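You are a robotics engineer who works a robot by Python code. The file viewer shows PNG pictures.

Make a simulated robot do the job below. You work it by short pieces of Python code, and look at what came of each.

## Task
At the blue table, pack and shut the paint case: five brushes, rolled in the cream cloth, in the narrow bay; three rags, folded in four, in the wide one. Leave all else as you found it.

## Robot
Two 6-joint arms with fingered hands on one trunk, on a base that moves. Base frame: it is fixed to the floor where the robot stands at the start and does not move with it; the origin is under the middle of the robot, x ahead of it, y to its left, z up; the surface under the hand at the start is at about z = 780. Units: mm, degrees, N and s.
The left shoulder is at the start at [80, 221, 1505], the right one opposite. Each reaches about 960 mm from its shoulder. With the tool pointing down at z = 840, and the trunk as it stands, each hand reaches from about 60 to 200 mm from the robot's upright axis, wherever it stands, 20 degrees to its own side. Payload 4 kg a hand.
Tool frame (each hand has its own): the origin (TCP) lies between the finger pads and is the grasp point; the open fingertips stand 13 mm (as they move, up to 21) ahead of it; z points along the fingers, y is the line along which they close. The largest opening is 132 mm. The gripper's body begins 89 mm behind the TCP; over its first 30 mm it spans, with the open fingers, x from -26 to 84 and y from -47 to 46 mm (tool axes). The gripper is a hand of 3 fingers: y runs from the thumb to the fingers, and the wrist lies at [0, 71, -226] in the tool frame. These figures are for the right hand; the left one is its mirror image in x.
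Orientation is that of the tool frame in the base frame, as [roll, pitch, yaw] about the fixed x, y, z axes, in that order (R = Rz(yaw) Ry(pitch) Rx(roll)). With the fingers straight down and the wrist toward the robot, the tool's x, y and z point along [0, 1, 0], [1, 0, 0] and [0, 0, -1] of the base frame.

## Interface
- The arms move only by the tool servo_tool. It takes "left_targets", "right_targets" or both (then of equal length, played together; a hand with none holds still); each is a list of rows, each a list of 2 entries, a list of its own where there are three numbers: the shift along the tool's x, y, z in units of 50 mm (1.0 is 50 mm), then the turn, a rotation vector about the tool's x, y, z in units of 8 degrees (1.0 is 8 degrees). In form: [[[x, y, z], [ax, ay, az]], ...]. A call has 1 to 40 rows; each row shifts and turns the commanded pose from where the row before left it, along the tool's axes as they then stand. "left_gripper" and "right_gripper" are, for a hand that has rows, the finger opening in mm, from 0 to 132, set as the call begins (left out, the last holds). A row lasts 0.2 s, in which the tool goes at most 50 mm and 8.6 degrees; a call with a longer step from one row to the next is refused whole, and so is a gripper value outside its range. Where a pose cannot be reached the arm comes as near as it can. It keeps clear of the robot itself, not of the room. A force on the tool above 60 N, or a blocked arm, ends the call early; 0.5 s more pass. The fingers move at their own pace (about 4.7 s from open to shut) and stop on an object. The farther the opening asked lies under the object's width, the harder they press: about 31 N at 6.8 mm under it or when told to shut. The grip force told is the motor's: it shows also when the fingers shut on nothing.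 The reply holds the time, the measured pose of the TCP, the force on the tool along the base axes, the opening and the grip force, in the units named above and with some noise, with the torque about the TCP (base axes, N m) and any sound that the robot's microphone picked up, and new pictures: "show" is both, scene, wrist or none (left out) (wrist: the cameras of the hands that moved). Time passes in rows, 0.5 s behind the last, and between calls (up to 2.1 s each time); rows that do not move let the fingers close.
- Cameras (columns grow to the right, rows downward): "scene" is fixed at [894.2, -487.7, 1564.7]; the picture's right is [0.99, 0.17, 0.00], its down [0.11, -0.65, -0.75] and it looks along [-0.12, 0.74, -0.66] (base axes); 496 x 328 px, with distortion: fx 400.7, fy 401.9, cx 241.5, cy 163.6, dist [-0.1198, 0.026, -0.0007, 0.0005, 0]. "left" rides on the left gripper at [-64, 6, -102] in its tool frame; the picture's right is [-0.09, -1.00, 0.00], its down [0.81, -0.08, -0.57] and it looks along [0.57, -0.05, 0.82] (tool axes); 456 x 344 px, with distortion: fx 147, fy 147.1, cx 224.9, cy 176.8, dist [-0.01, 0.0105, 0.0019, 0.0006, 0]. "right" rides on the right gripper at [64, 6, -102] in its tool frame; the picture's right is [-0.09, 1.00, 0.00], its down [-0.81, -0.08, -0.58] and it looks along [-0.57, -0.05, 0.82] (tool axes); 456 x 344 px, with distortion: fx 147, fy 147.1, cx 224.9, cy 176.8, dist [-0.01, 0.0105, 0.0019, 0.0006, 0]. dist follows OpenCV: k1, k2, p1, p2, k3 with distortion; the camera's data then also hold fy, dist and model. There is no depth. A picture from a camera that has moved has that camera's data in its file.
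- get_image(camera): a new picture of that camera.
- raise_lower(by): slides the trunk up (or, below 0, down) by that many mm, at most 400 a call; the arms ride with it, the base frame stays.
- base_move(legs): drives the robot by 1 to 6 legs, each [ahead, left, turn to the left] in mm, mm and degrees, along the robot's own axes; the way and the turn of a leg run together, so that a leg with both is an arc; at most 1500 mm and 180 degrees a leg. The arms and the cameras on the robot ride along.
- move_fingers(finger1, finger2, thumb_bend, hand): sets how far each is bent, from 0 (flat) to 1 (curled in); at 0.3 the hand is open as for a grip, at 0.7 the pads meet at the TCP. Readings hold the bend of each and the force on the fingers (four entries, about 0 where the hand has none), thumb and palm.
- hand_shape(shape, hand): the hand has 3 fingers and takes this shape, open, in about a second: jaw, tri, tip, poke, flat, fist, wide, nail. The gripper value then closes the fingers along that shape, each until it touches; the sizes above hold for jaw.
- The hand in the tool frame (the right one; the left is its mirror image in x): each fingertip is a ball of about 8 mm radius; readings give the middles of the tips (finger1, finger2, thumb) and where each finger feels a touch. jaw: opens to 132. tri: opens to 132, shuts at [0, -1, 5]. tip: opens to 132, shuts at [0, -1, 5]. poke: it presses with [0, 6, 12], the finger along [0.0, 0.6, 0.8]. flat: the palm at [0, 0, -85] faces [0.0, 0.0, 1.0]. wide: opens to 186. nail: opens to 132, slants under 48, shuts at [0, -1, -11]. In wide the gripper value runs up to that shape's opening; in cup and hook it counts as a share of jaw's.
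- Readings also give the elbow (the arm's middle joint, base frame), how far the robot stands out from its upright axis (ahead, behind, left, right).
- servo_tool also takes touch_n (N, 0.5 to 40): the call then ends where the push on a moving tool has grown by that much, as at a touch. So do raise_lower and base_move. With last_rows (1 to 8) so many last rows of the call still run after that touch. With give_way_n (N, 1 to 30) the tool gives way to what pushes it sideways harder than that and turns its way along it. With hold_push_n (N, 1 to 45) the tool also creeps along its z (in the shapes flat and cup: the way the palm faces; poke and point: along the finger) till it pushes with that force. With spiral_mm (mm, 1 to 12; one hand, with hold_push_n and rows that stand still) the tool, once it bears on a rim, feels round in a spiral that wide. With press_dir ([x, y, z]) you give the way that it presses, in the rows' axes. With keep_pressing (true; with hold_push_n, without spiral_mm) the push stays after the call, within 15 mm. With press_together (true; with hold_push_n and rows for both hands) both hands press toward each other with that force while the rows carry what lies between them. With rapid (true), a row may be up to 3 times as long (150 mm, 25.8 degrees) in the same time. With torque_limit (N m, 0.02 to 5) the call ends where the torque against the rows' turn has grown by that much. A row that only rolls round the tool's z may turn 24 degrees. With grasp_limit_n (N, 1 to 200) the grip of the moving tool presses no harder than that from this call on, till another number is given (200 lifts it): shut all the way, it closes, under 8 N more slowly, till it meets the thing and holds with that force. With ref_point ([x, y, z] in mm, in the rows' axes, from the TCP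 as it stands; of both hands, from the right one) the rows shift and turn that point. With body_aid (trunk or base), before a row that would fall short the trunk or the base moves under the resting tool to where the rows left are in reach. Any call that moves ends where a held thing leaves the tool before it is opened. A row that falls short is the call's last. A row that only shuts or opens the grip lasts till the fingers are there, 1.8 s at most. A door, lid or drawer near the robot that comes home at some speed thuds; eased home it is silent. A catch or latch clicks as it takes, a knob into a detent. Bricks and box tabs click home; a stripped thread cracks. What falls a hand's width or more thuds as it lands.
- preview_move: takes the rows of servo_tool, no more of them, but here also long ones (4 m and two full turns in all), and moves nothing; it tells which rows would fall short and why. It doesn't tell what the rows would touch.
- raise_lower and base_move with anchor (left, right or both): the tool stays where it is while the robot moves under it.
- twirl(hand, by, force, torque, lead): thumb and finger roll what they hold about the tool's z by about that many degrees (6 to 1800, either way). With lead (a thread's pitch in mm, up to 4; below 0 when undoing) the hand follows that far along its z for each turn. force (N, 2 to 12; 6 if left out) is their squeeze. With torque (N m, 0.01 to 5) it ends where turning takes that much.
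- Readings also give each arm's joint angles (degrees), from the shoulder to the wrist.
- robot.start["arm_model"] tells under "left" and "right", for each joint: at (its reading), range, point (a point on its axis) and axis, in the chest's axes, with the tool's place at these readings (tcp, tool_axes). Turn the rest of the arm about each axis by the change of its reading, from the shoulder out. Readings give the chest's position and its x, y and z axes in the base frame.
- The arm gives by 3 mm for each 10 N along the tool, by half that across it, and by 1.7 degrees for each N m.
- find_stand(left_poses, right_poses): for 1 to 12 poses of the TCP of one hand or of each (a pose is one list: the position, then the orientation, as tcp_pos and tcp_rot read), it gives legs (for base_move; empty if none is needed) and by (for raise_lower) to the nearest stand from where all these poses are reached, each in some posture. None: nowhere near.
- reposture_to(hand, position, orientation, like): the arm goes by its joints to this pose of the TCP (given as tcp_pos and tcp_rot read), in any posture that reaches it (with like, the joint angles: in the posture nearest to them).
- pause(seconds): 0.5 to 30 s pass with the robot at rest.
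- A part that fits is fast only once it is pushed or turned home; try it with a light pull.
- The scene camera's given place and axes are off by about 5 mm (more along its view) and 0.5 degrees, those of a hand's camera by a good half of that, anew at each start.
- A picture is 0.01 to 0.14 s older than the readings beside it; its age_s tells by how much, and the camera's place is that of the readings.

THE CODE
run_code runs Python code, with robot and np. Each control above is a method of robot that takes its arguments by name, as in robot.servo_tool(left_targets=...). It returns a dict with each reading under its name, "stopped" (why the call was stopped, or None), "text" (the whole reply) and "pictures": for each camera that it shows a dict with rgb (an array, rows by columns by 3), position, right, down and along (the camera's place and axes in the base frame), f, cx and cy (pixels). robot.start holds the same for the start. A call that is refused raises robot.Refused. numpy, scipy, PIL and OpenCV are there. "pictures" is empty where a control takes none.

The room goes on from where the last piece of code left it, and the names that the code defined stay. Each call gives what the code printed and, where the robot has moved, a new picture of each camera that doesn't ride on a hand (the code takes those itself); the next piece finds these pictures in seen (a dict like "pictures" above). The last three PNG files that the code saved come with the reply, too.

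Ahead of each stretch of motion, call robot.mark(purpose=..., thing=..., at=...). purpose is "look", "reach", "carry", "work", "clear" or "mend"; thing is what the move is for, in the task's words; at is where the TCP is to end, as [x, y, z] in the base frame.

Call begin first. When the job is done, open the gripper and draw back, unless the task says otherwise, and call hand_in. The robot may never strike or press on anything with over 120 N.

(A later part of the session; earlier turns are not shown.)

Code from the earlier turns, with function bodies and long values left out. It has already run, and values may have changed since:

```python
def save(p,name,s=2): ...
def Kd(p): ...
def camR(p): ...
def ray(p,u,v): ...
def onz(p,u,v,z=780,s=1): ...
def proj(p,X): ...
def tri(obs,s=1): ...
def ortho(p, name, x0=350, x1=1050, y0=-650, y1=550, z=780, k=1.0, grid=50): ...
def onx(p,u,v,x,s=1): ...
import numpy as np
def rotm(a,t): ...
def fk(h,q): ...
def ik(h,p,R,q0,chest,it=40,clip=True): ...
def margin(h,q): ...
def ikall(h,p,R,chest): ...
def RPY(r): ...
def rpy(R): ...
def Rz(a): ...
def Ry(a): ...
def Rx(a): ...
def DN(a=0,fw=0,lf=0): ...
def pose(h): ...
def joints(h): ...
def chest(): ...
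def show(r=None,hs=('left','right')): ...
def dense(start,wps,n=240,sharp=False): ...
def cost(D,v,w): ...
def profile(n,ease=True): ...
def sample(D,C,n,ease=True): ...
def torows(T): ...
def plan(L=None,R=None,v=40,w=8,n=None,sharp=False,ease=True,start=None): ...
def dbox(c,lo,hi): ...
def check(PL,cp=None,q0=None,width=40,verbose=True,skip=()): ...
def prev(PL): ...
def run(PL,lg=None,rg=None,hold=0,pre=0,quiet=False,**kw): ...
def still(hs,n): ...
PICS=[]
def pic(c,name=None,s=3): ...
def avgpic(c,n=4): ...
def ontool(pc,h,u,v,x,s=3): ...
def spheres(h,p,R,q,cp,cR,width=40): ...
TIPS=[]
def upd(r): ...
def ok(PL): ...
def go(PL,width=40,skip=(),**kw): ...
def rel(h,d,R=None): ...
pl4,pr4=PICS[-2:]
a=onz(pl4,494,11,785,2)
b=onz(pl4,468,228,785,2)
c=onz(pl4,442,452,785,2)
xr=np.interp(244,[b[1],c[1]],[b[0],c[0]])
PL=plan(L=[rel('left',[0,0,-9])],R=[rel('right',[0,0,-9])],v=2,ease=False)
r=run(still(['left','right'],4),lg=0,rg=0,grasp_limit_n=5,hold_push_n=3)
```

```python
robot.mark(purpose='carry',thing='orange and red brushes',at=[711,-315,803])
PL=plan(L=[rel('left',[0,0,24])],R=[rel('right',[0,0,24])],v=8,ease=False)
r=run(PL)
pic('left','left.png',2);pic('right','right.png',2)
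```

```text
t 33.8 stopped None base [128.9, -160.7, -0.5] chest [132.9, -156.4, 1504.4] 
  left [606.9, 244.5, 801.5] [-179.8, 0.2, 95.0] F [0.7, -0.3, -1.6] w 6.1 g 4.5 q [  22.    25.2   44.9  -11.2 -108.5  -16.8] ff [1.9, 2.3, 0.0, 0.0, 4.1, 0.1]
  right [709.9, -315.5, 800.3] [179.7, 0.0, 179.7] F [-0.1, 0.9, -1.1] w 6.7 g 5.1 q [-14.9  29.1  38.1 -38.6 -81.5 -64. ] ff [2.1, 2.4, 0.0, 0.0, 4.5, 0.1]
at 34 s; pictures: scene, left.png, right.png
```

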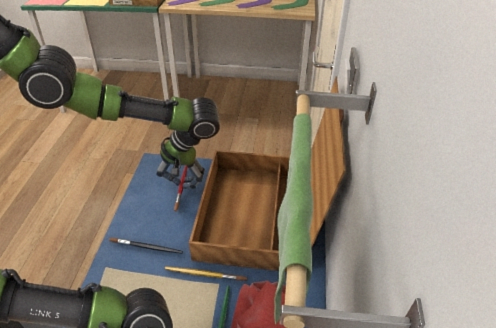

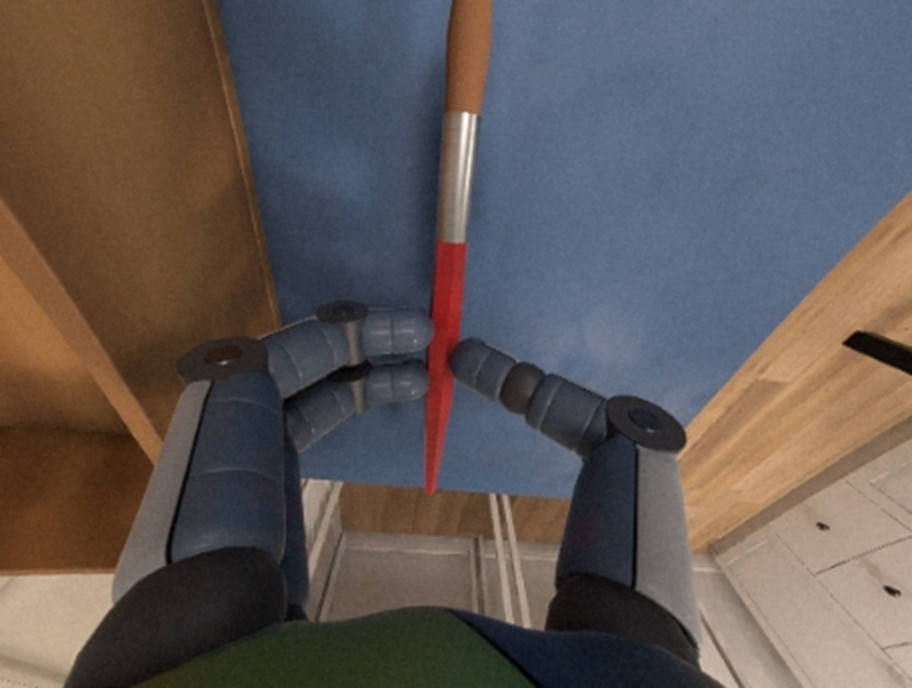

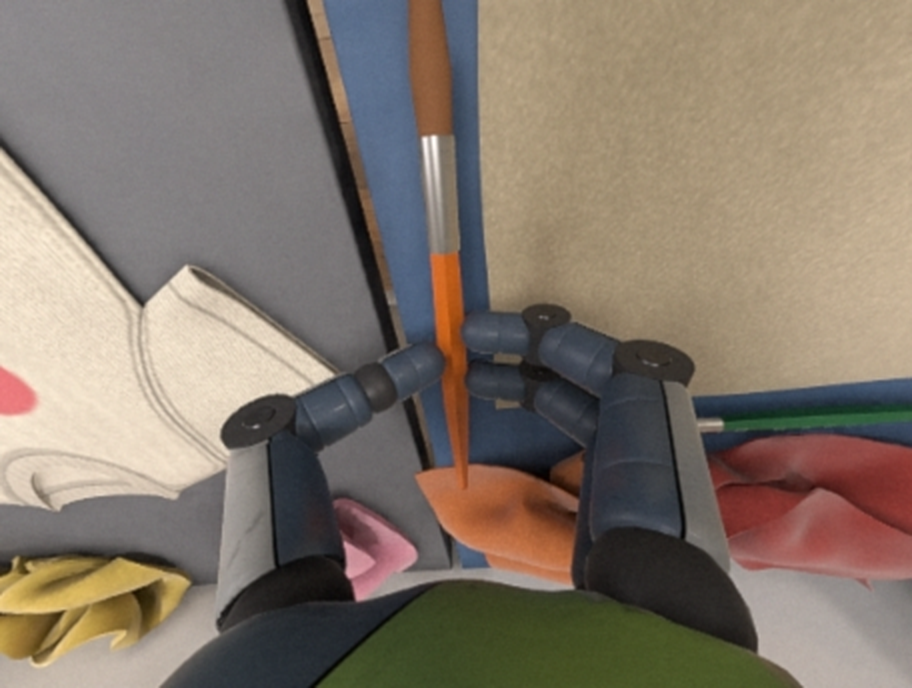

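```python
for cz in (1415,1425,1435):
  cp=[133,-156,cz]
  print(cz,[(nm,[(q.round().astype(int).tolist()) for q in ikall(h,p,R,cp)][:1]) for nm,h,p,R in (('redput','left',[603,-162,789],DN(0,17)),('green','right',[788,-128,777],DN(180)))])
robot.mark(purpose='carry',thing='orange and red brushes',at=[615,-162,783])
PL=plan(L=[([598,225,835],DN(4,10)),([575,130,895],DN(0,28))],R=[([700,-300,825],DN(100)),([660,-235,862],DN(140)),([615,-162,875],DN(180))],v=25,w=7.5)
r=go(PL,width=10)
if not r['stopped']:
    r=upd(robot.raise_lower(by=-78)); show(r)
pic('left','left.png',2);pic('right','right.png',2)
```

```text
1415 [('redput', [[-30, 12, 79, 12, -111, 32]]), ('green', [[-26, 35, 39, -26, -40, -139]])]
1425 [('redput', [[-30, 12, 77, 12, -109, 32]]), ('green', [[-26, 37, 34, -28, -37, -137]])]
1435 [('redput', [[-30, 12, 75, 12, -108, 31]]), ('green', [[-26, 39, 28, -30, -34, -134]])]
left rows 14 ikerr 0.2 margin 2 maxstep 9 qend [  12.   -8.  104.   -3. -108.  -12.] {}
right rows 14 ikerr 0.3 margin 31 maxstep 9 qend [ -33.    3.   88.  -24.  -58. -141.] {}
t 37.1 stopped None base [128.9, -160.7, -0.5] chest [131.1, -156.7, 1504.4] 
  left [574.9, 129.0, 894.5] [152.1, -0.2, 89.9] F [0.4, 0.5, 0.0] w 6.1 g 5.2 q [  11.5   -8.3  104.6   -2.7 -108.   -12.1] ff [1.8, 2.2, 0.0, 0.1, 4.2, 0.1]
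  right [614.6, -162.5, 874.8] [-179.8, -0.1, -90.1] F [-0.3, 0.4, -1.0] w 6.7 g 4.8 q [ -33.     2.5   88.7  -24.5  -58.3 -140.2] ff [2.0, 2.4, 0.0, 0.1, 4.4, 0.0]
t 38.8 stopped None base [128.9, -160.7, -0.5] chest [130.7, -156.9, 1426.5] 
  left [574.4, 128.9, 817.4] [152.2, -0.2, 89.9] F [0.9, 0.8, 0.1] w 6.1 g 5.1 q [  11.5   -8.3  104.7   -2.7 -108.2  -12. ] ff [1.9, 2.2, 0.0, 0.0, 4.2, 0.0]
  right [614.3, -162.9, 796.9] [-179.8, -0.1, -89.8] F [0.2, 0.4, -0.6] w 6.7 g 5.2 q [ -33.     2.5   88.8  -24.2  -58.2 -140.6] ff [2.0, 2.4, 0.1, 0.1, 4.5, 0.0]
at 39 s; pictures: scene, left.png, right.png
```

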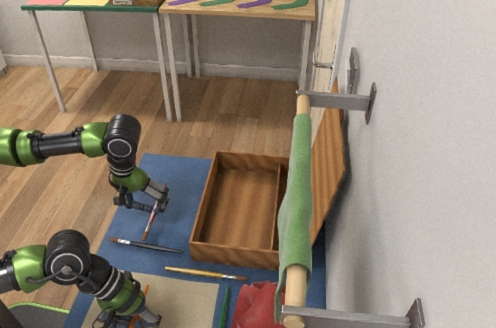

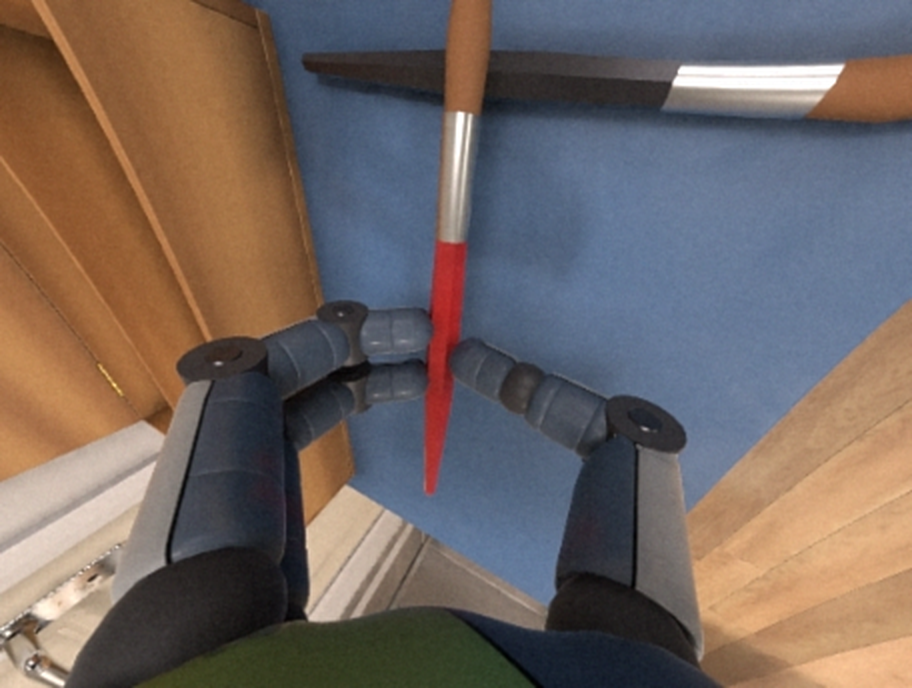

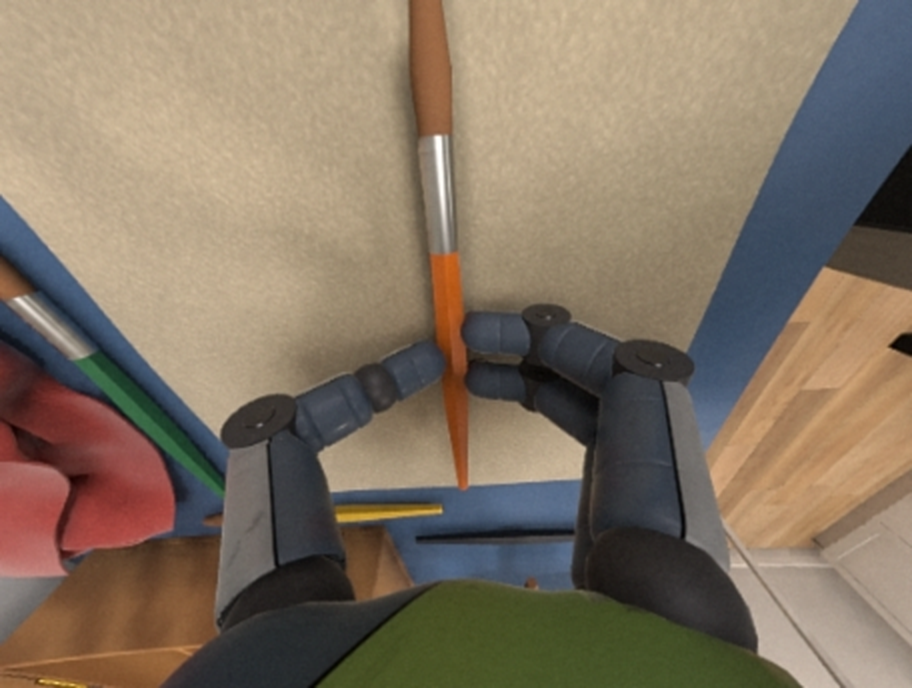

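```python
def ontoolz(pc,h,u,v,z=-8,s=2):
    p,R=pose(h); u=(u+.5)/s-.5; v=(v+.5)/s-.5
    r=R.T@ray(pc,u,v); o=R.T@(np.array(pc['position'])-p); return o+r*(z-o[2])/r[2]
pl5,pr5=PICS[-2:]
print([ontoolz(pr5,'right',*a) for a in ((434,135),(445,253),(463,488))],[ontoolz(pl5,'left',*a) for a in ((463,112),(451,241),(430,493))])
print('black',onz(pl5,304,63,785,2),onz(pl5,672,86,785,2),onz(pl5,827,91,785,2))
r=go(plan(R=[([615,-162.5,782.5],DN(180))],v=6),width=10)
robot.mark(purpose='clear',thing='orange brush',at=[615,-162.5,782.5])
r=run(still(['right'],2),rg=20)
pic('right','right.png',2)
```

```text
[array([65.8,  2.5, -8. ]), array([35.6,  2.2, -8. ]), array([-97.8,  -1.4,  -8. ])] [array([-71.8,   4.9,  -8. ]), array([-41.1,   5. ,  -8. ]), array([99. ,  4.1, -8. ])]
black [673.5  40.5 785. ] [532.   45.5 785. ] [500.2  47.  785. ]
right rows 3 ikerr 0.0 margin 32 maxstep 1 qend [ -33.    4.   85.  -25.  -56. -140.] {}
t 40.0 stopped None base [128.9, -160.7, -0.5] chest [130.8, -156.9, 1426.5] 
  right [615.5, -162.5, 782.4] [-179.9, -0.1, -90.2] F [0.6, 0.2, -0.6] w 6.7 g 5.4 q [ -33.     3.    85.8  -25.1  -56.1 -139. ] ff [2.0, 2.3, 0.0, 0.0, 4.5, 0.0]
t 41.1 stopped None base [128.9, -160.7, -0.5] chest [130.8, -156.8, 1426.5] 
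  right [615.4, -162.4, 782.3] [-179.9, -0.1, -90.2] F [0.6, 0.3, -0.5] w 19.7 g 0.1 q [ -33.     3.    85.8  -25.1  -56.1 -139. ] ff [0.1, 0.1, 0.0, 0.1, 0.1, 0.0]
at 41 s; pictures: scene, right.png
```

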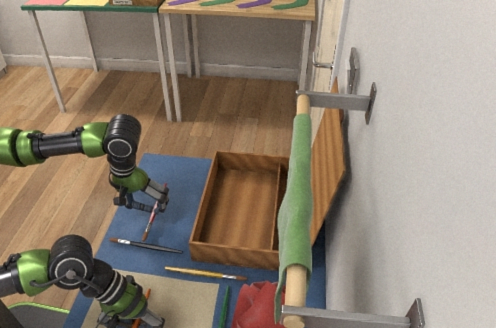

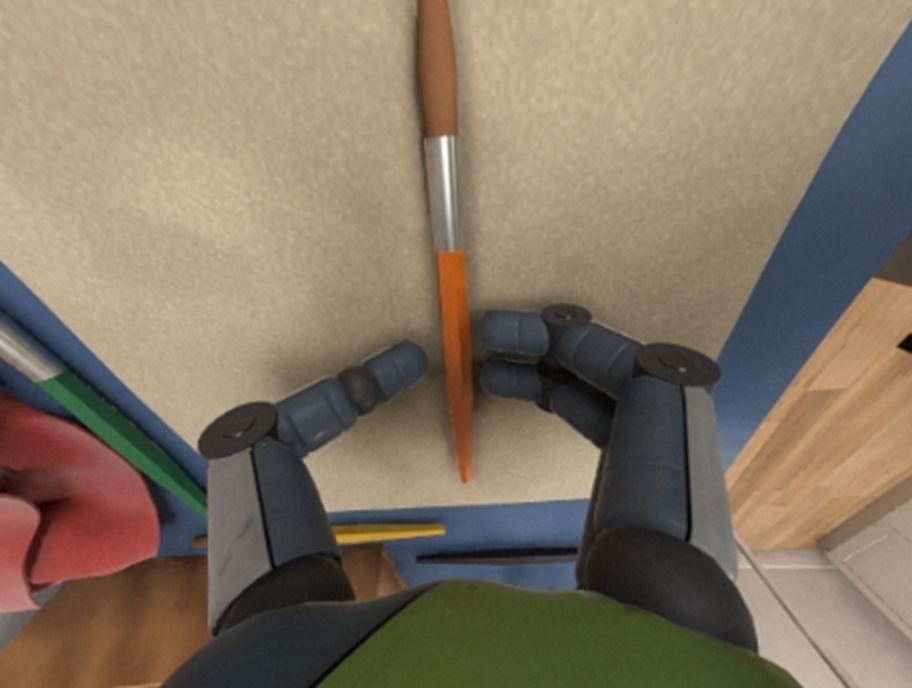

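```python
pr5=PICS[-1]
print('orange',onz(pr5,440,135,787,2),onz(pr5,465,482,787,2))
robot.mark(purpose='reach',thing='green brush',at=[788,-152,778])
PL=plan(R=[([617,-162,808],DN(180)),([700,-157,830],DN(180)),([782,-152,822],DN(181)),([788,-152,803],DN(181))],v=25)
r=go(PL,width=60)
pr6=pic('right','right.png',2)
ortho(pr6,'o.png',x0=700,x1=900,y0=-270,y1=0,z=785,k=3,grid=20);
```

```text
orange [ 611.2 -228.   787. ] [615.7 -65.4 787. ]
right rows 11 ikerr 0.3 margin 23 maxstep 8 qend [ -24.   32.   48.  -21.  -44. -147.] {}
t 43.8 stopped None base [128.9, -160.7, -0.5] chest [131.8, -156.6, 1426.5] 
  right [788.4, -151.4, 802.9] [179.9, 0.3, -88.8] F [-0.1, 1.0, -0.4] w 20.0 g 0.1 q [ -23.9   30.6   50.1  -20.3  -44.6 -147.4] ff [0.0, 0.0, 0.0, 0.0, 0.0, 0.0]
at 44 s; pictures: scene, right.png, o.png
```

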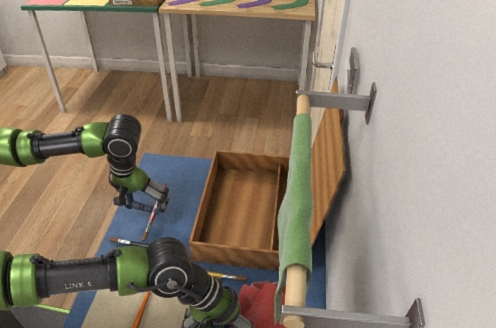

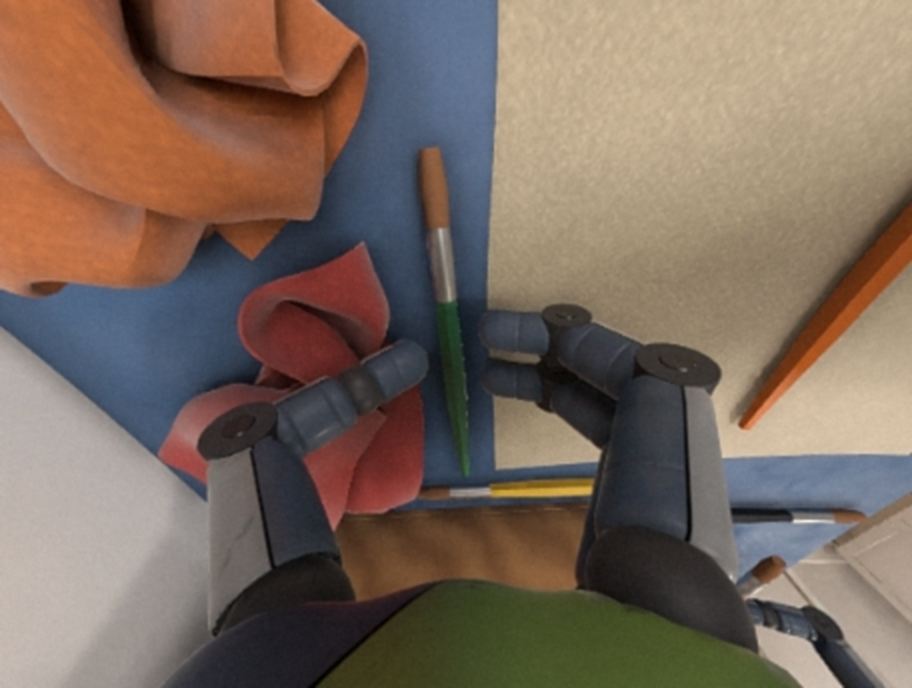

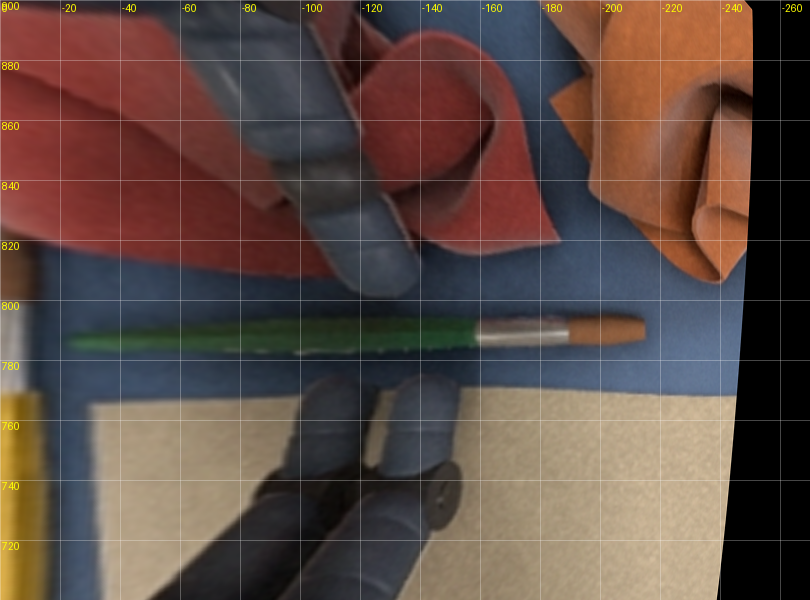

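```python
def nailpick(h,p,R,z0=781.5):
    k='L' if h=='left' else 'R'; g={'lg':0} if h=='left' else {'rg':0}
    r=go(plan(**{k:[([p[0],p[1],z0],R)]},v=7,w=3),width=60,quiet=True)
    r=run(plan(**{k:[([p[0],p[1],774],R)]},v=2.5,ease=False),touch_n=3)
    r=run(still([h],3),grasp_limit_n=5,hold_push_n=3,**g)
    return r
nailpick('right',[788.5,-147],DN(181))
pic('right','right.png',2)
```

```text
right rows 5 ikerr 0.2 margin 25 maxstep 2 qend [ -24.   34.   39.  -24.  -39. -143.] {}
t 46.7 stopped stopped in row 3 (left hand): the held thing left the tool; the commanded pose is now the measured one base [128.9, -160.7, -0.5] chest [131.5, -156.5, 1426.4] 
  right [790.0, -146.4, 778.5] [-179.4, 0.3, -89.3] F [-0.6, 0.8, 2.3] w 19.1 g 0.2 q [ -24.5   33.2   41.1  -24.4  -38.6 -141.9] ff [0.0, 0.0, 0.0, 0.1, 2.6, 0.0]
t 49.0 stopped None base [128.9, -160.7, -0.5] chest [131.5, -156.6, 1426.5] 
  right [790.2, -146.4, 778.2] [-179.5, 0.3, -89.3] F [0.8, 0.7, 1.6] w 5.2 g 4.8 q [ -24.4   33.4   40.8  -24.4  -38.5 -141.8] ff [3.4, 3.4, 0.0, 0.0, 7.9, 0.1]
at 49 s; pictures: scene, right.png
```

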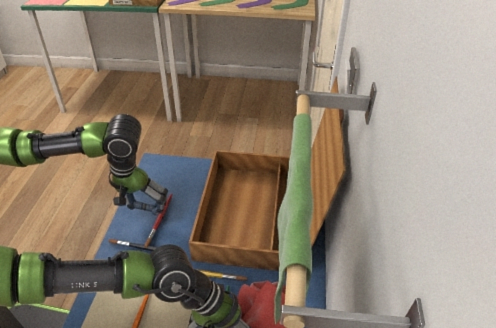

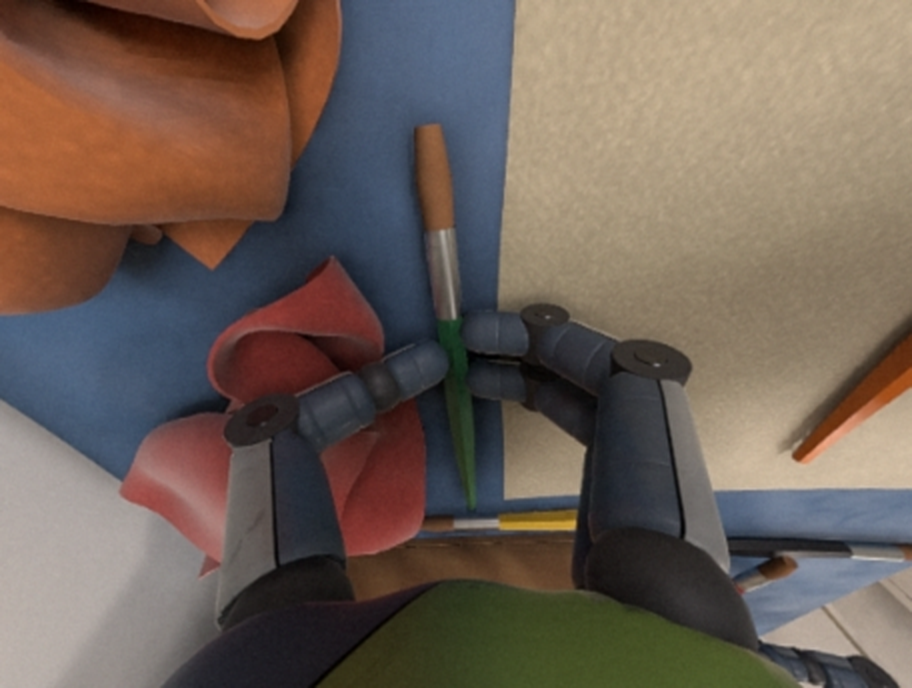

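```python
robot.mark(purpose='carry',thing='green brush',at=[604,-186,788])
p,R=pose('right')
PL=plan(R=[(p+[0,0,12],R),(p+[-8,-2,30],DN(180.5,2)),([700,-168,825],DN(180,8)),([612,-184,810],DN(179,14)),([604,-186,788],DN(179,14))],v=22)
r=go(PL,width=10)
if not r['stopped']:
    robot.mark(purpose='clear',thing='green brush',at=[604,-186,788])
    r=run(still(['right'],2),rg=16)
pr7=pic('right','right.png',2);pl7=pic('left','left.png',2)
```

```text
right rows 13 ikerr 0.3 margin 27 maxstep 11 qend [ -35.   -6.   92.  -41.  -46. -126.] {}
t 52.1 stopped None base [129.0, -160.7, -0.5] chest [130.6, -157.0, 1426.5] 
  right [603.7, -186.1, 787.1] [-166.2, 0.2, -90.8] F [0.6, 0.7, -0.3] w 4.9 g 4.6 q [ -35.5   -6.6   92.9  -41.   -46.4 -125.6] ff [2.9, 2.6, 0.0, 0.0, 5.8, 0.0]
t 53.2 stopped None base [128.9, -160.7, -0.5] chest [130.5, -157.0, 1426.5] 
  right [603.5, -186.4, 786.9] [-166.3, 0.1, -90.8] F [0.8, 0.3, -0.7] w 14.8 g 0.1 q [ -35.5   -6.6   92.9  -40.9  -46.5 -125.7] ff [0.0, 0.0, 0.0, 0.0, 0.0, 0.0]
at 54 s; pictures: scene, right.png, left.png
```

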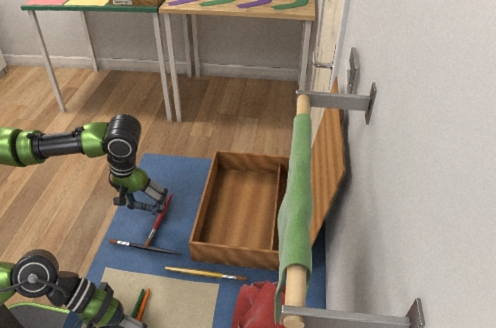

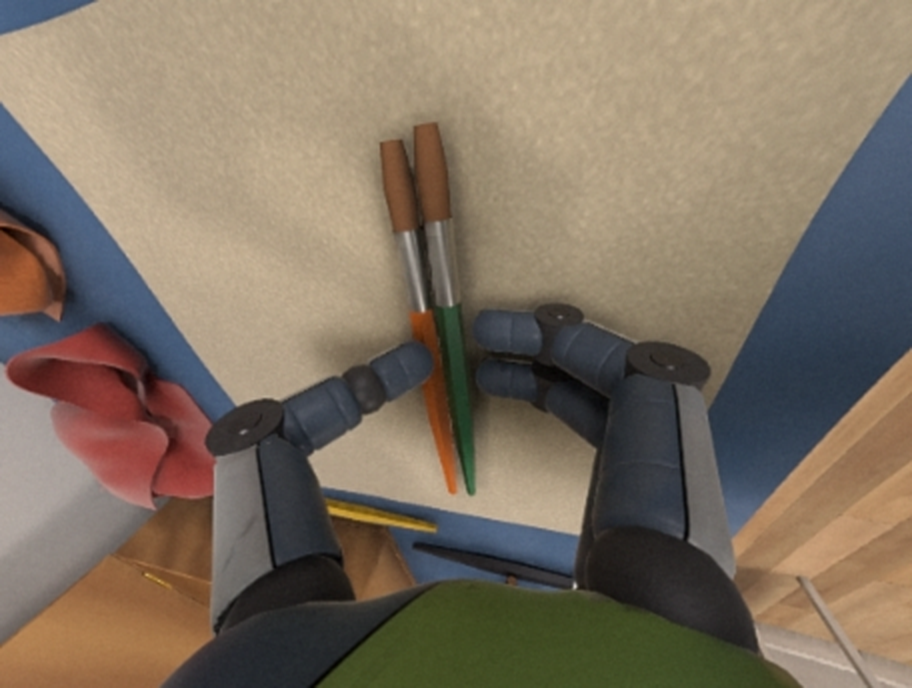

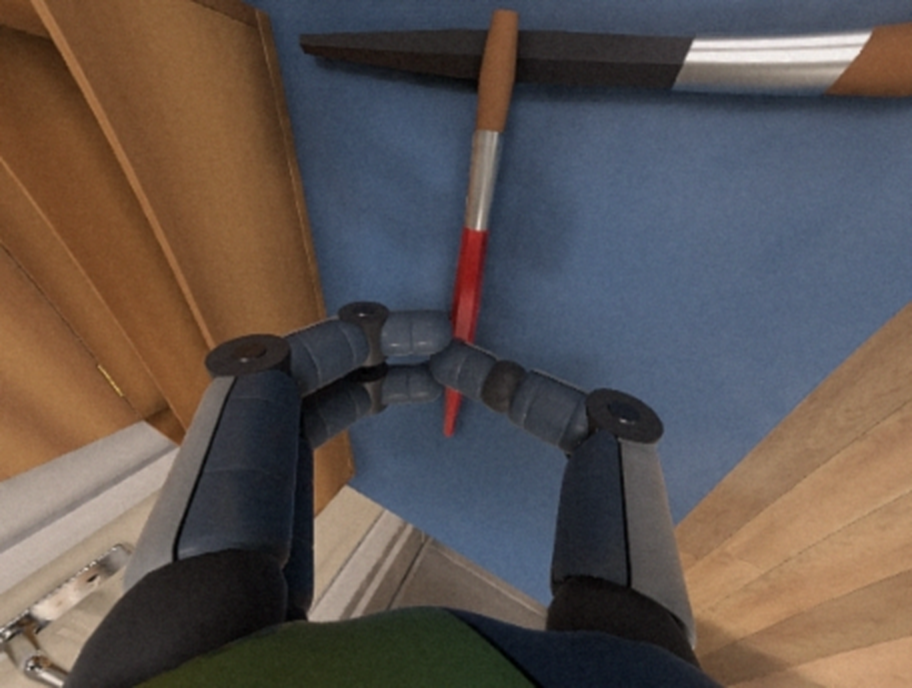

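```python
print('green',onz(pr7,427,124,787,2),onz(pr7,471,493,787,2),'orange',onz(pr7,391,141,787,2),onz(pr7,453,492,787,2))
e=onz(pl7,449,435,785,2);f=onz(pl7,476,230,793,2);t=onz(pl7,505,10,797,2);print('red',e,f,t)
print('black',onz(pl7,301,43,785,2),onz(pl7,684,63,785,2),onz(pl7,849,62,785,2))
ang=np.degrees(np.arctan2(-(e[0]-t[0]),e[1]-t[1])); yr=(e[1]+t[1])/2-10; xr=np.interp(yr,[t[1],e[1]],[t[0],e[0]]); print(ang,xr,yr)
RL=DN(ang,14)
robot.mark(purpose='mend',thing='red brush',at=[xr+3,yr,783])
PL=plan(L=[([xr,yr,808],DN(ang,20)),([xr+2.5,yr,794],RL)],R=[([602,-187,812],DN(179,12)),([570,-250,850],DN(179,5)),([520,-335,860],DN(180))],v=22)
r=go(PL,width=60,lg=24)
pl8=pic('left','left.png',2)
```

```text
green [ 601.8 -255.1  787. ] [602.4 -70.  787. ] orange [ 613.2 -252.6  787. ] [614.4 -67.5 787. ]
red [584.5 226.4 785. ] [581.2  90.7 793. ] [579.6  32.7 797. ]
black [673.5  34.8 785. ] [531.7  41.2 785. ] [500.3  42.6 785. ]
-1.4639192335655586 581.8092294761262 119.51941358966141
left rows 12 ikerr 16.2 margin 0 maxstep 2 qend [   8.    2.   90.   -5. -115.  -11.] {}
right rows 12 ikerr 0.2 margin 3 maxstep 5 qend [ -10.  -20.  121.   -7.  -61. -169.] {}
t 57.2 stopped None base [128.9, -160.7, -0.5] chest [130.3, -157.4, 1426.5] 
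  left [584.5, 120.1, 795.2] [162.3, -0.6, 88.5] F [0.5, -0.2, -0.2] w 23.5 g 0.1 q [   8.4   -0.7   93.9   -4.7 -114.9  -10.9] ff [0.1, 0.0, 0.0, 0.0, 0.0, 0.0]
  right [519.6, -334.8, 859.0] [-179.4, -0.1, -90.1] F [0.7, 1.3, -0.7] w 15.4 g 0.0 q [ -10.6  -21.5  121.3   -8.1  -59.8 -167.8] ff [0.0, 0.0, 0.0, 0.0, 0.0, 0.0]
at 57 s; pictures: scene, left.png
```

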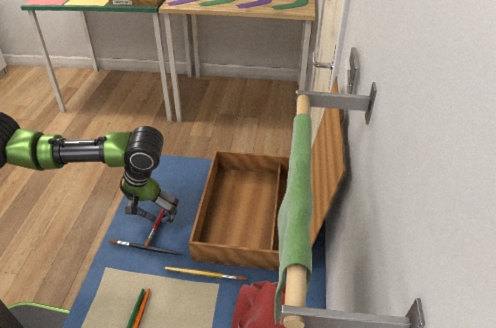

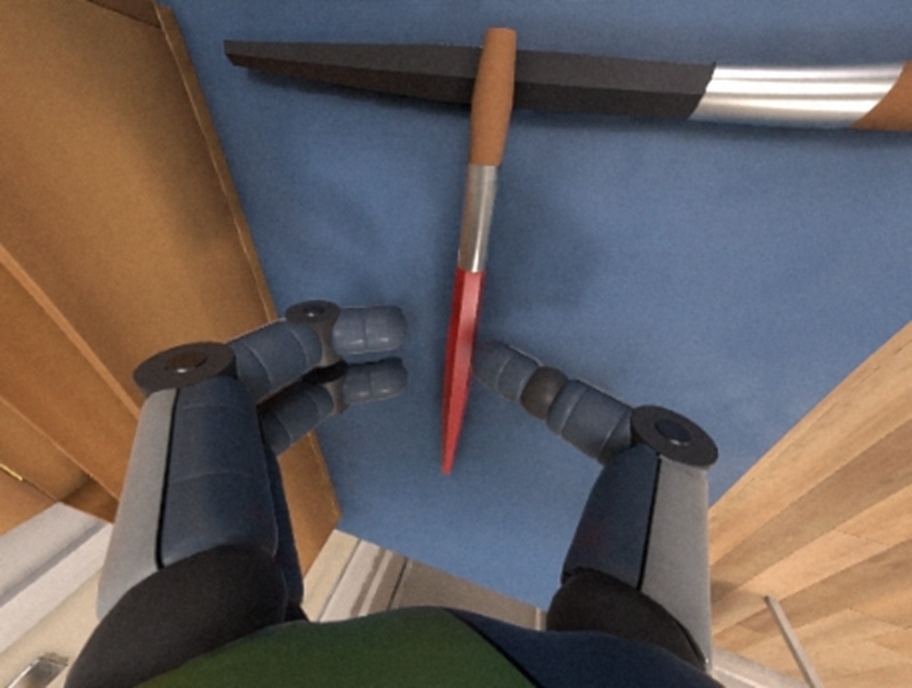

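```python
print(tri([(pl7,476,230),(pl8,471,270)],2),tri([(pl7,449,435),(pl8,447,472)],2),tri([(pl7,505,10),(pl8,501,29)],2))
print(onz(pl8,471,270,793,2),onz(pl8,447,472,785,2))
RL=DN(-1.5,16)
PL=plan(L=[([585,108,786],RL)],v=4,w=2)
r=go(PL,width=60,lg=18)
r=run(plan(L=[([585,108,777],RL)],v=2.5,ease=False),touch_n=3)
r=run(still(['left'],3),grasp_limit_n=5,hold_push_n=3,lg=0); print(TIPS[-2])
pl9=pic('left','left.png',2)
```

```text
(array([580.7,  90.4, 794.1]), [0.0, 0.0]) (array([584.9, 227.6, 784. ]), [0.1, 0.1]) (array([578.3,  33.7, 800.3]), [0.1, 0.1])
[580.9  90.7 793. ] [584.6 225.9 785. ]
left rows 5 ikerr 0.0 margin 0 maxstep 1 qend [   7.    1.   90.   -4. -115.   -9.] {}
t 58.7 stopped None base [128.9, -160.7, -0.5] chest [130.4, -157.4, 1426.5] 
  left [584.2, 109.0, 785.5] [164.0, -0.3, 88.5] F [0.8, 0.1, -0.1] w 17.7 g 0.0 q [   6.8    0.2   91.2   -4.  -115.1   -9.1] ff [0.0, 0.1, 0.1, 0.0, 0.1, 0.0]
t 60.1 stopped stopped in row 4 (left hand): the force on the tool changed by as much as was asked; the commanded pose now lies on the row's line, as far along as the tool got base [129.0, -160.7, -0.5] chest [130.6, -157.4, 1426.5] 
  left [584.6, 108.0, 783.0] [164.1, -0.3, 88.5] F [0.9, 0.7, 1.5] w 17.4 g 0.1 q [   6.6    0.3   90.7   -3.9 -114.7   -8.9] ff [0.0, 0.0, 0.1, 0.0, 1.6, 0.0]
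t 62.1 stopped None base [128.9, -160.7, -0.5] chest [130.0, -157.7, 1426.5] 
  left [584.8, 107.9, 781.0] [164.0, -0.3, 88.5] F [-0.1, 0.5, 3.2] w 7.0 g 4.9 q [   6.6    0.4   90.3   -3.8 -114.3   -8.8] ff [3.1, 3.3, 0.0, 0.0, 5.9, 0.0]
('nail', 7.0, [[-12.3, 12.4, -11.3], [11.8, 11.8, -10.9], [0.3, -12.5, -11.6]])
at 62 s; pictures: scene, left.png
```

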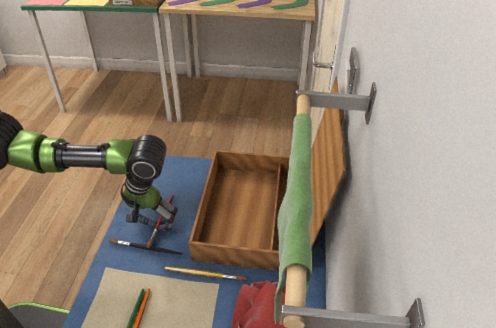

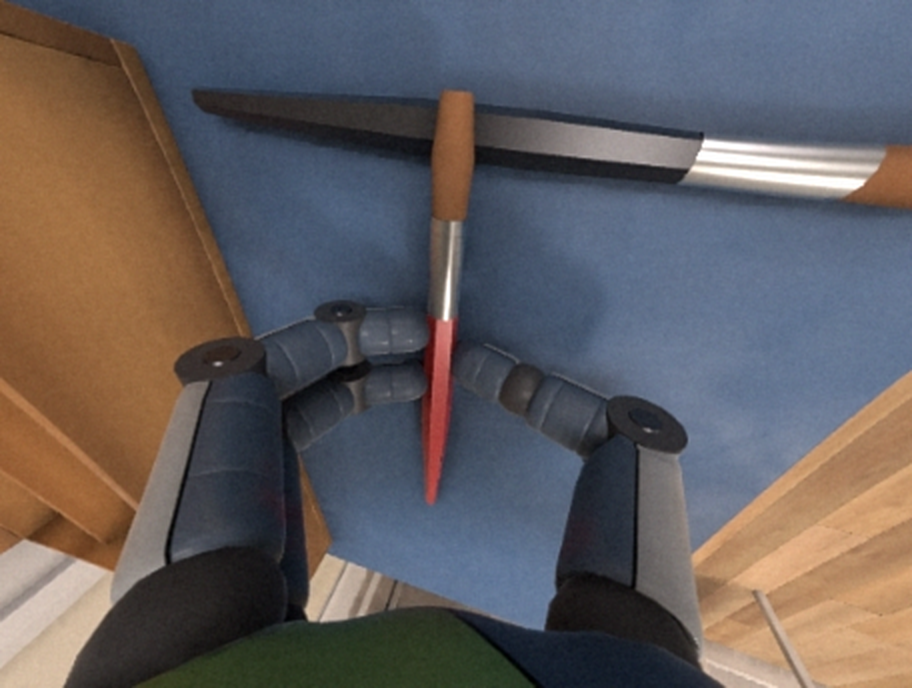

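```python
def go(PL,width=40,skip=(),maxerr=3,**kw):
    c0,cR=chest(); bad=False
    for h,T in PL.items():
        q=joints(h)
        for i,(p,R) in enumerate(T):
            q,e=ik(h,cR.T@(p-c0),cR.T@R,q,[0,0,0])
            if e>maxerr and i>0: bad=True
    check(PL,width=width,skip=skip)
    if bad or not ok(PL): raise SystemExit('not run')
    return run(PL,**kw)
robot.mark(purpose='carry',thing='red brush',at=[593,-183,788])
p,R=pose('left')
PL=plan(L=[(p+[0,0,12],DN(-1.5,19)),([587,90,815],DN(-1,24,1)),([592,-60,822],DN(0,24,3)),([593,-176,808],DN(0,20,4)),([593,-183,789],DN(0,17,4))],v=26)
r=go(PL,width=10)
if not r['stopped']:
    robot.mark(purpose='clear',thing='red brush',at=[593,-183,789])
    r=run(still(['left'],2),lg=16)
pl10=pic('left','left.png',2);pic('right','right.png',2)
```

```text
left rows 15 ikerr 0.2 margin 1 maxstep 6 qend [ -34.   14.   74.   10. -109.   36.] {}
  arms gap (35, 15, 'wrist', 'palm')
t 66.5 stopped None base [128.9, -160.7, -0.5] chest [130.7, -158.4, 1426.5] 
  left [596.0, -182.8, 786.6] [163.1, -4.1, 90.1] F [0.5, 0.4, -0.4] w 6.4 g 5.3 q [ -34.    13.9   74.3   10.1 -109.3   36.6] ff [2.6, 2.3, 0.0, 0.1, 4.7, 0.0]
t 68.4 stopped None base [128.9, -160.7, -0.5] chest [130.6, -158.4, 1426.5] 
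  left [594.5, -183.3, 786.4] [163.1, -4.1, 90.1] F [0.5, -0.1, -0.2] w 13.9 g 0.0 q [ -34.1   13.8   74.5   10.1 -109.3   36.7] ff [0.2, 0.0, 0.0, 0.1, 0.0, 0.0]
at 68 s; pictures: scene, left.png, right.png
```

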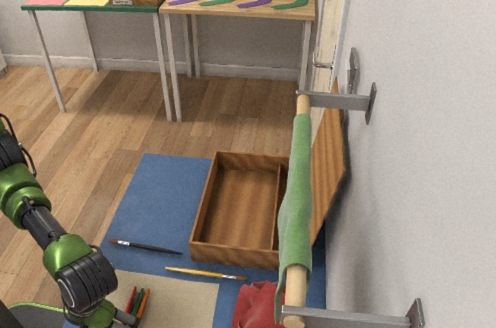

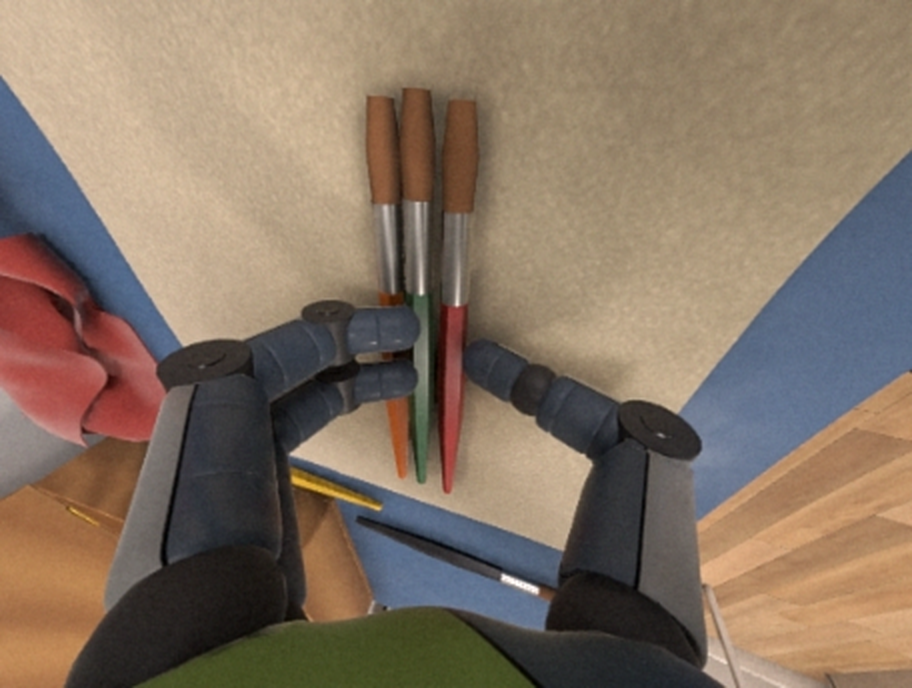

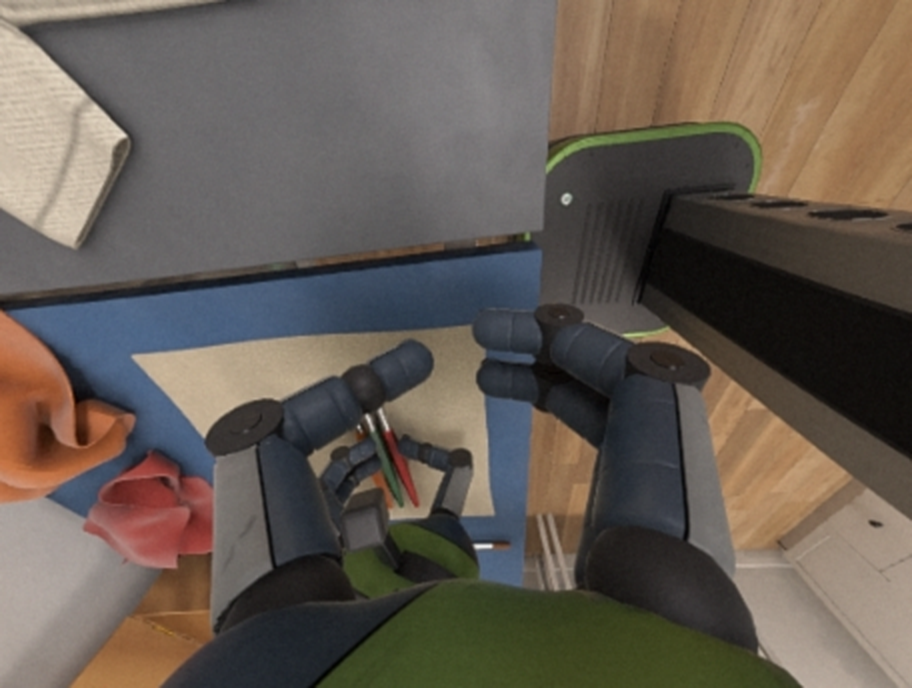

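```python
print('red',onz(pl10,461,100,787,2),onz(pl10,448,491,787,2),'green',onz(pl10,417,90,787,2),onz(pl10,422,483,787,2))
print('black',onz(pl9,196,98,785,2),onz(pl9,693,157,785,2),onz(pl9,866,171,785,2))
robot.mark(purpose='reach',thing='black brush',at=[565,40,778])
PL=plan(L=[([593,-181,812],DN(-3,20,3)),([580,-70,830],DN(-45,12)),([566,30,818],DN(-88,2)),([565,40,800],DN(-92.6))],v=28)
r=go(PL,width=60,lg=22)
pl11=pic('left','left.png',2)
ortho(pl11,'o.png',x0=460,x1=720,y0=-60,y1=120,z=785,k=3,grid=20);
```

```text
red [ 598.7 -257.7  787. ] [588.4 -61.7 787. ] green [ 610.6 -258.9  787. ] [606.9 -60.4 787. ]
black [673.   36.3 785. ] [530.8  42.  785. ] [499.3  43.2 785. ]
left rows 15 ikerr 51.0 margin 0 maxstep 12 qend [-15.  -2.  94. -39. -99. -82.] {}
  arms gap (35, 0, 'wrist', 'palm')
Traceback (most recent call last):
  File "code29", line 6, in <module>
    r=go(PL,width=60,lg=22)
  File "code28", line 10, in go
    if bad or not ok(PL): raise SystemExit('not run')
                          ^^^^^^^^^^^^^^^^^^^^^^^^^^^
SystemExit: not run
at 68 s; pictures: none, as the robot has not moved
```

```python
PL=plan(L=[([593,-181,808],DN(-3,22,3)),([580,-70,820],DN(-40,24)),([568,20,818],DN(-80,10)),([565,41,800],DN(-92.4))],v=28)
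r=go(PL,width=60,lg=22)
pl11=pic('left','left.png',2)
ortho(pl11,'o.png',x0=460,x1=720,y0=-60,y1=120,z=785,k=3,grid=20);
```

```text
left rows 15 ikerr 4.7 margin 0 maxstep 11 qend [-14.  -2.  94. -39. -99. -82.] {}
  arms gap (35, 1, 'wrist', 'palm')
Traceback (most recent call last):
  File "code30", line 3, in <module>
    r=go(PL,width=60,lg=22)
  File "code28", line 10, in go
    if bad or not ok(PL): raise SystemExit('not run')
                          ^^^^^^^^^^^^^^^^^^^^^^^^^^^
SystemExit: not run
at 68 s; pictures: none, as the robot has not moved
```

```python
PL=plan(L=[([593,-181,808],DN(-3,22,3)),([580,-85,818],DN(-45,26)),([568,15,816],DN(-84,12)),([565,41,800],DN(-92.4))],v=28)
r=go(PL,width=60,lg=22)
pl11=pic('left','left.png',2)
ortho(pl11,'o.png',x0=460,x1=720,y0=-60,y1=120,z=785,k=3,grid=20);
```

```text
left rows 15 ikerr 0.2 margin 0 maxstep 11 qend [-14.  -2.  94. -39. -99. -82.] {}
  arms gap (34, 3, 'wrist', 'barrel')
t 71.8 stopped None base [128.9, -160.7, -0.5] chest [130.5, -157.7, 1426.5] 
  left [564.8, 41.6, 801.0] [179.9, 0.1, -2.3] F [0.8, 0.3, 1.3] w 21.5 g 0.1 q [-14.5  -2.7  95.2 -39.5 -99.7 -82.2] ff [0.0, 0.0, 0.0, 0.0, 0.0, 0.0]
at 72 s; pictures: scene, left.png, o.png
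```

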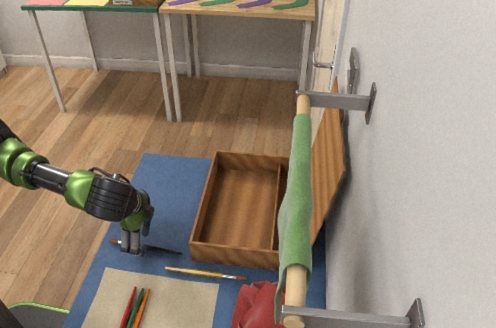

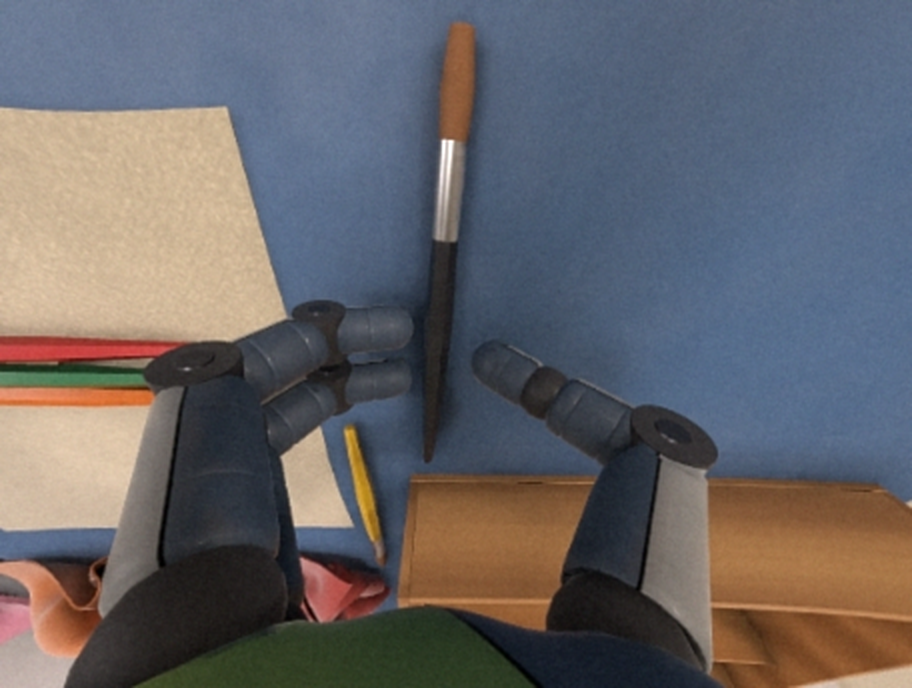

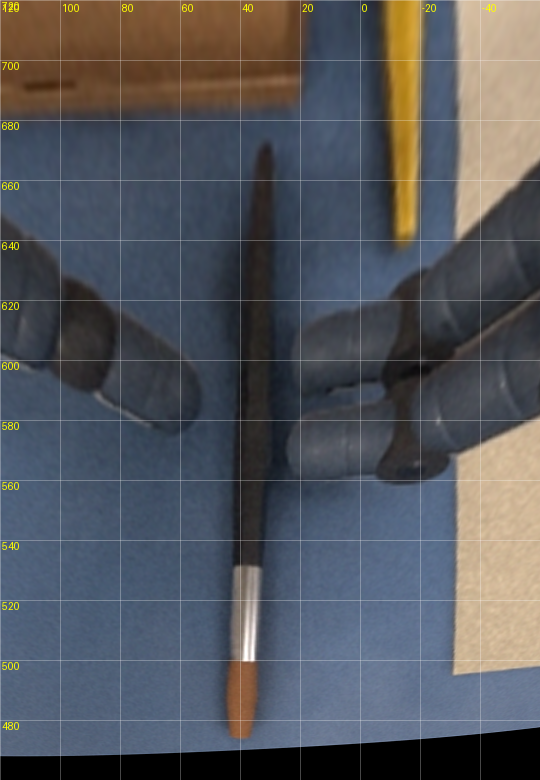

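```python
nailpick('left',[566,40.5],DN(-92.4))
robot.mark(purpose='carry',thing='black brush',at=[597.5,-157,794])
p,R=pose('left')
PL=plan(L=[(p+[0,0,10],R),(p+[0,-6,32],DN(-96)),([580,-55,828],DN(-135)),([596,-150,816],DN(-176)),([597.5,-157,795],DN(-178.5))],v=26)
r=go(PL,width=10)
pl12=pic('left','left.png',2)
```

```text
left rows 3 ikerr 0.1 margin 16 maxstep 1 qend [-14.  -2.  90. -39. -97. -80.] {}
t 74.1 stopped stopped in row 3 (left hand): the force on the tool changed by as much as was asked; the commanded pose now lies on the row's line, as far along as the tool got base [128.9, -160.7, -0.5] chest [130.2, -157.7, 1426.5] 
  left [566.2, 40.4, 778.6] [180.0, 0.0, -2.3] F [0.7, 0.7, 2.3] w 20.9 g 0.1 q [-14.7  -2.1  90.8 -39.2 -96.9 -79.5] ff [0.0, 0.1, 0.0, 0.0, 1.9, 0.0]
t 75.5 stopped None base [128.9, -160.7, -0.5] chest [130.2, -157.8, 1426.5] 
  left [566.0, 40.3, 778.1] [179.9, 0.0, -2.3] F [0.8, 0.8, 1.8] w 6.7 g 5.0 q [-14.7  -2.1  90.8 -39.2 -96.8 -79.5] ff [2.3, 2.6, 0.0, 0.0, 5.7, 0.1]
left rows 14 ikerr 0.1 margin 16 maxstep 6 qend [ -34.    1.   89.  -26.  -60. -137.] {}
t 78.8 stopped None base [128.9, -160.7, -0.5] chest [130.3, -158.1, 1426.5] 
  left [596.8, -157.3, 793.3] [179.7, 0.3, -88.8] F [0.2, 0.4, 0.3] w 6.7 g 4.7 q [ -35.     1.1   89.8  -26.2  -59.9 -136.8] ff [2.2, 2.4, 0.0, 0.1, 4.7, 0.0]
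at 79 s; pictures: scene, left.png
```

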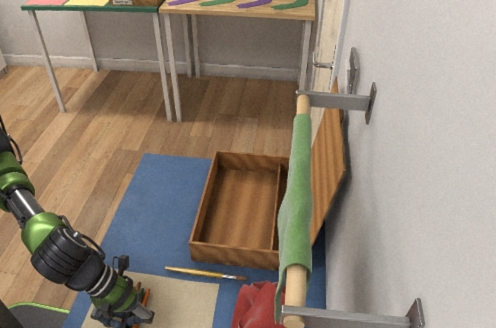

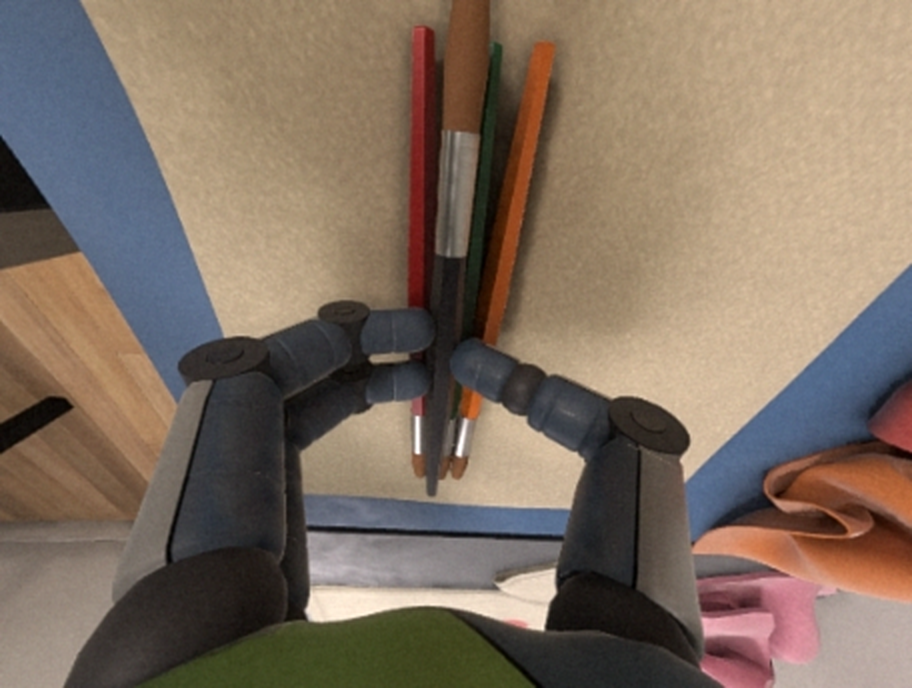

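```python
robot.mark(purpose='clear',thing='black brush',at=[597,-157,794])
r=run(still(['left'],2),lg=18)
pl13=pic('left','left0.png',2)
robot.mark(purpose='reach',thing='yellow brush',at=[670,-8,778])
PL=plan(L=[([597,-156,815],DN(-177)),([625,-85,832],DN(-135)),([664,-14,820],DN(-93)),([670,-8,800],DN(-89))],v=28)
r=go(PL,width=100,lg=19)
pl14=pic('left','left.png',2)
ortho(pl14,'o.png',x0=560,x1=840,y0=-120,y1=80,z=785,k=3,grid=20);
```

```text
t 79.9 stopped None base [128.9, -160.7, -0.5] chest [130.3, -158.2, 1426.5] 
  left [596.7, -157.2, 793.2] [179.8, 0.3, -88.7] F [0.5, 0.5, 0.2] w 16.8 g 0.1 q [ -35.     1.    89.9  -26.2  -59.9 -136.7] ff [0.0, 0.0, 0.1, 0.0, 0.1, 0.0]
left rows 14 ikerr 0.2 margin 15 maxstep 7 qend [-17.  17.  70. -38. -99. -74.] {('finger', 'cfront'): (6, 14), ('finger', 'cright'): (6, 14)}
t 83.2 stopped None base [128.9, -160.7, -0.5] chest [131.0, -158.0, 1426.5] 
  left [669.8, -7.8, 800.3] [179.9, 0.1, 1.0] F [0.7, 0.2, 0.9] w 18.3 g 0.1 q [-16.9  16.2  71.7 -38.2 -99.8 -74.7] ff [0.0, 0.1, 0.1, 0.1, 0.1, 0.0]
at 83 s; pictures: scene, left0.png, left.png, o.png
```

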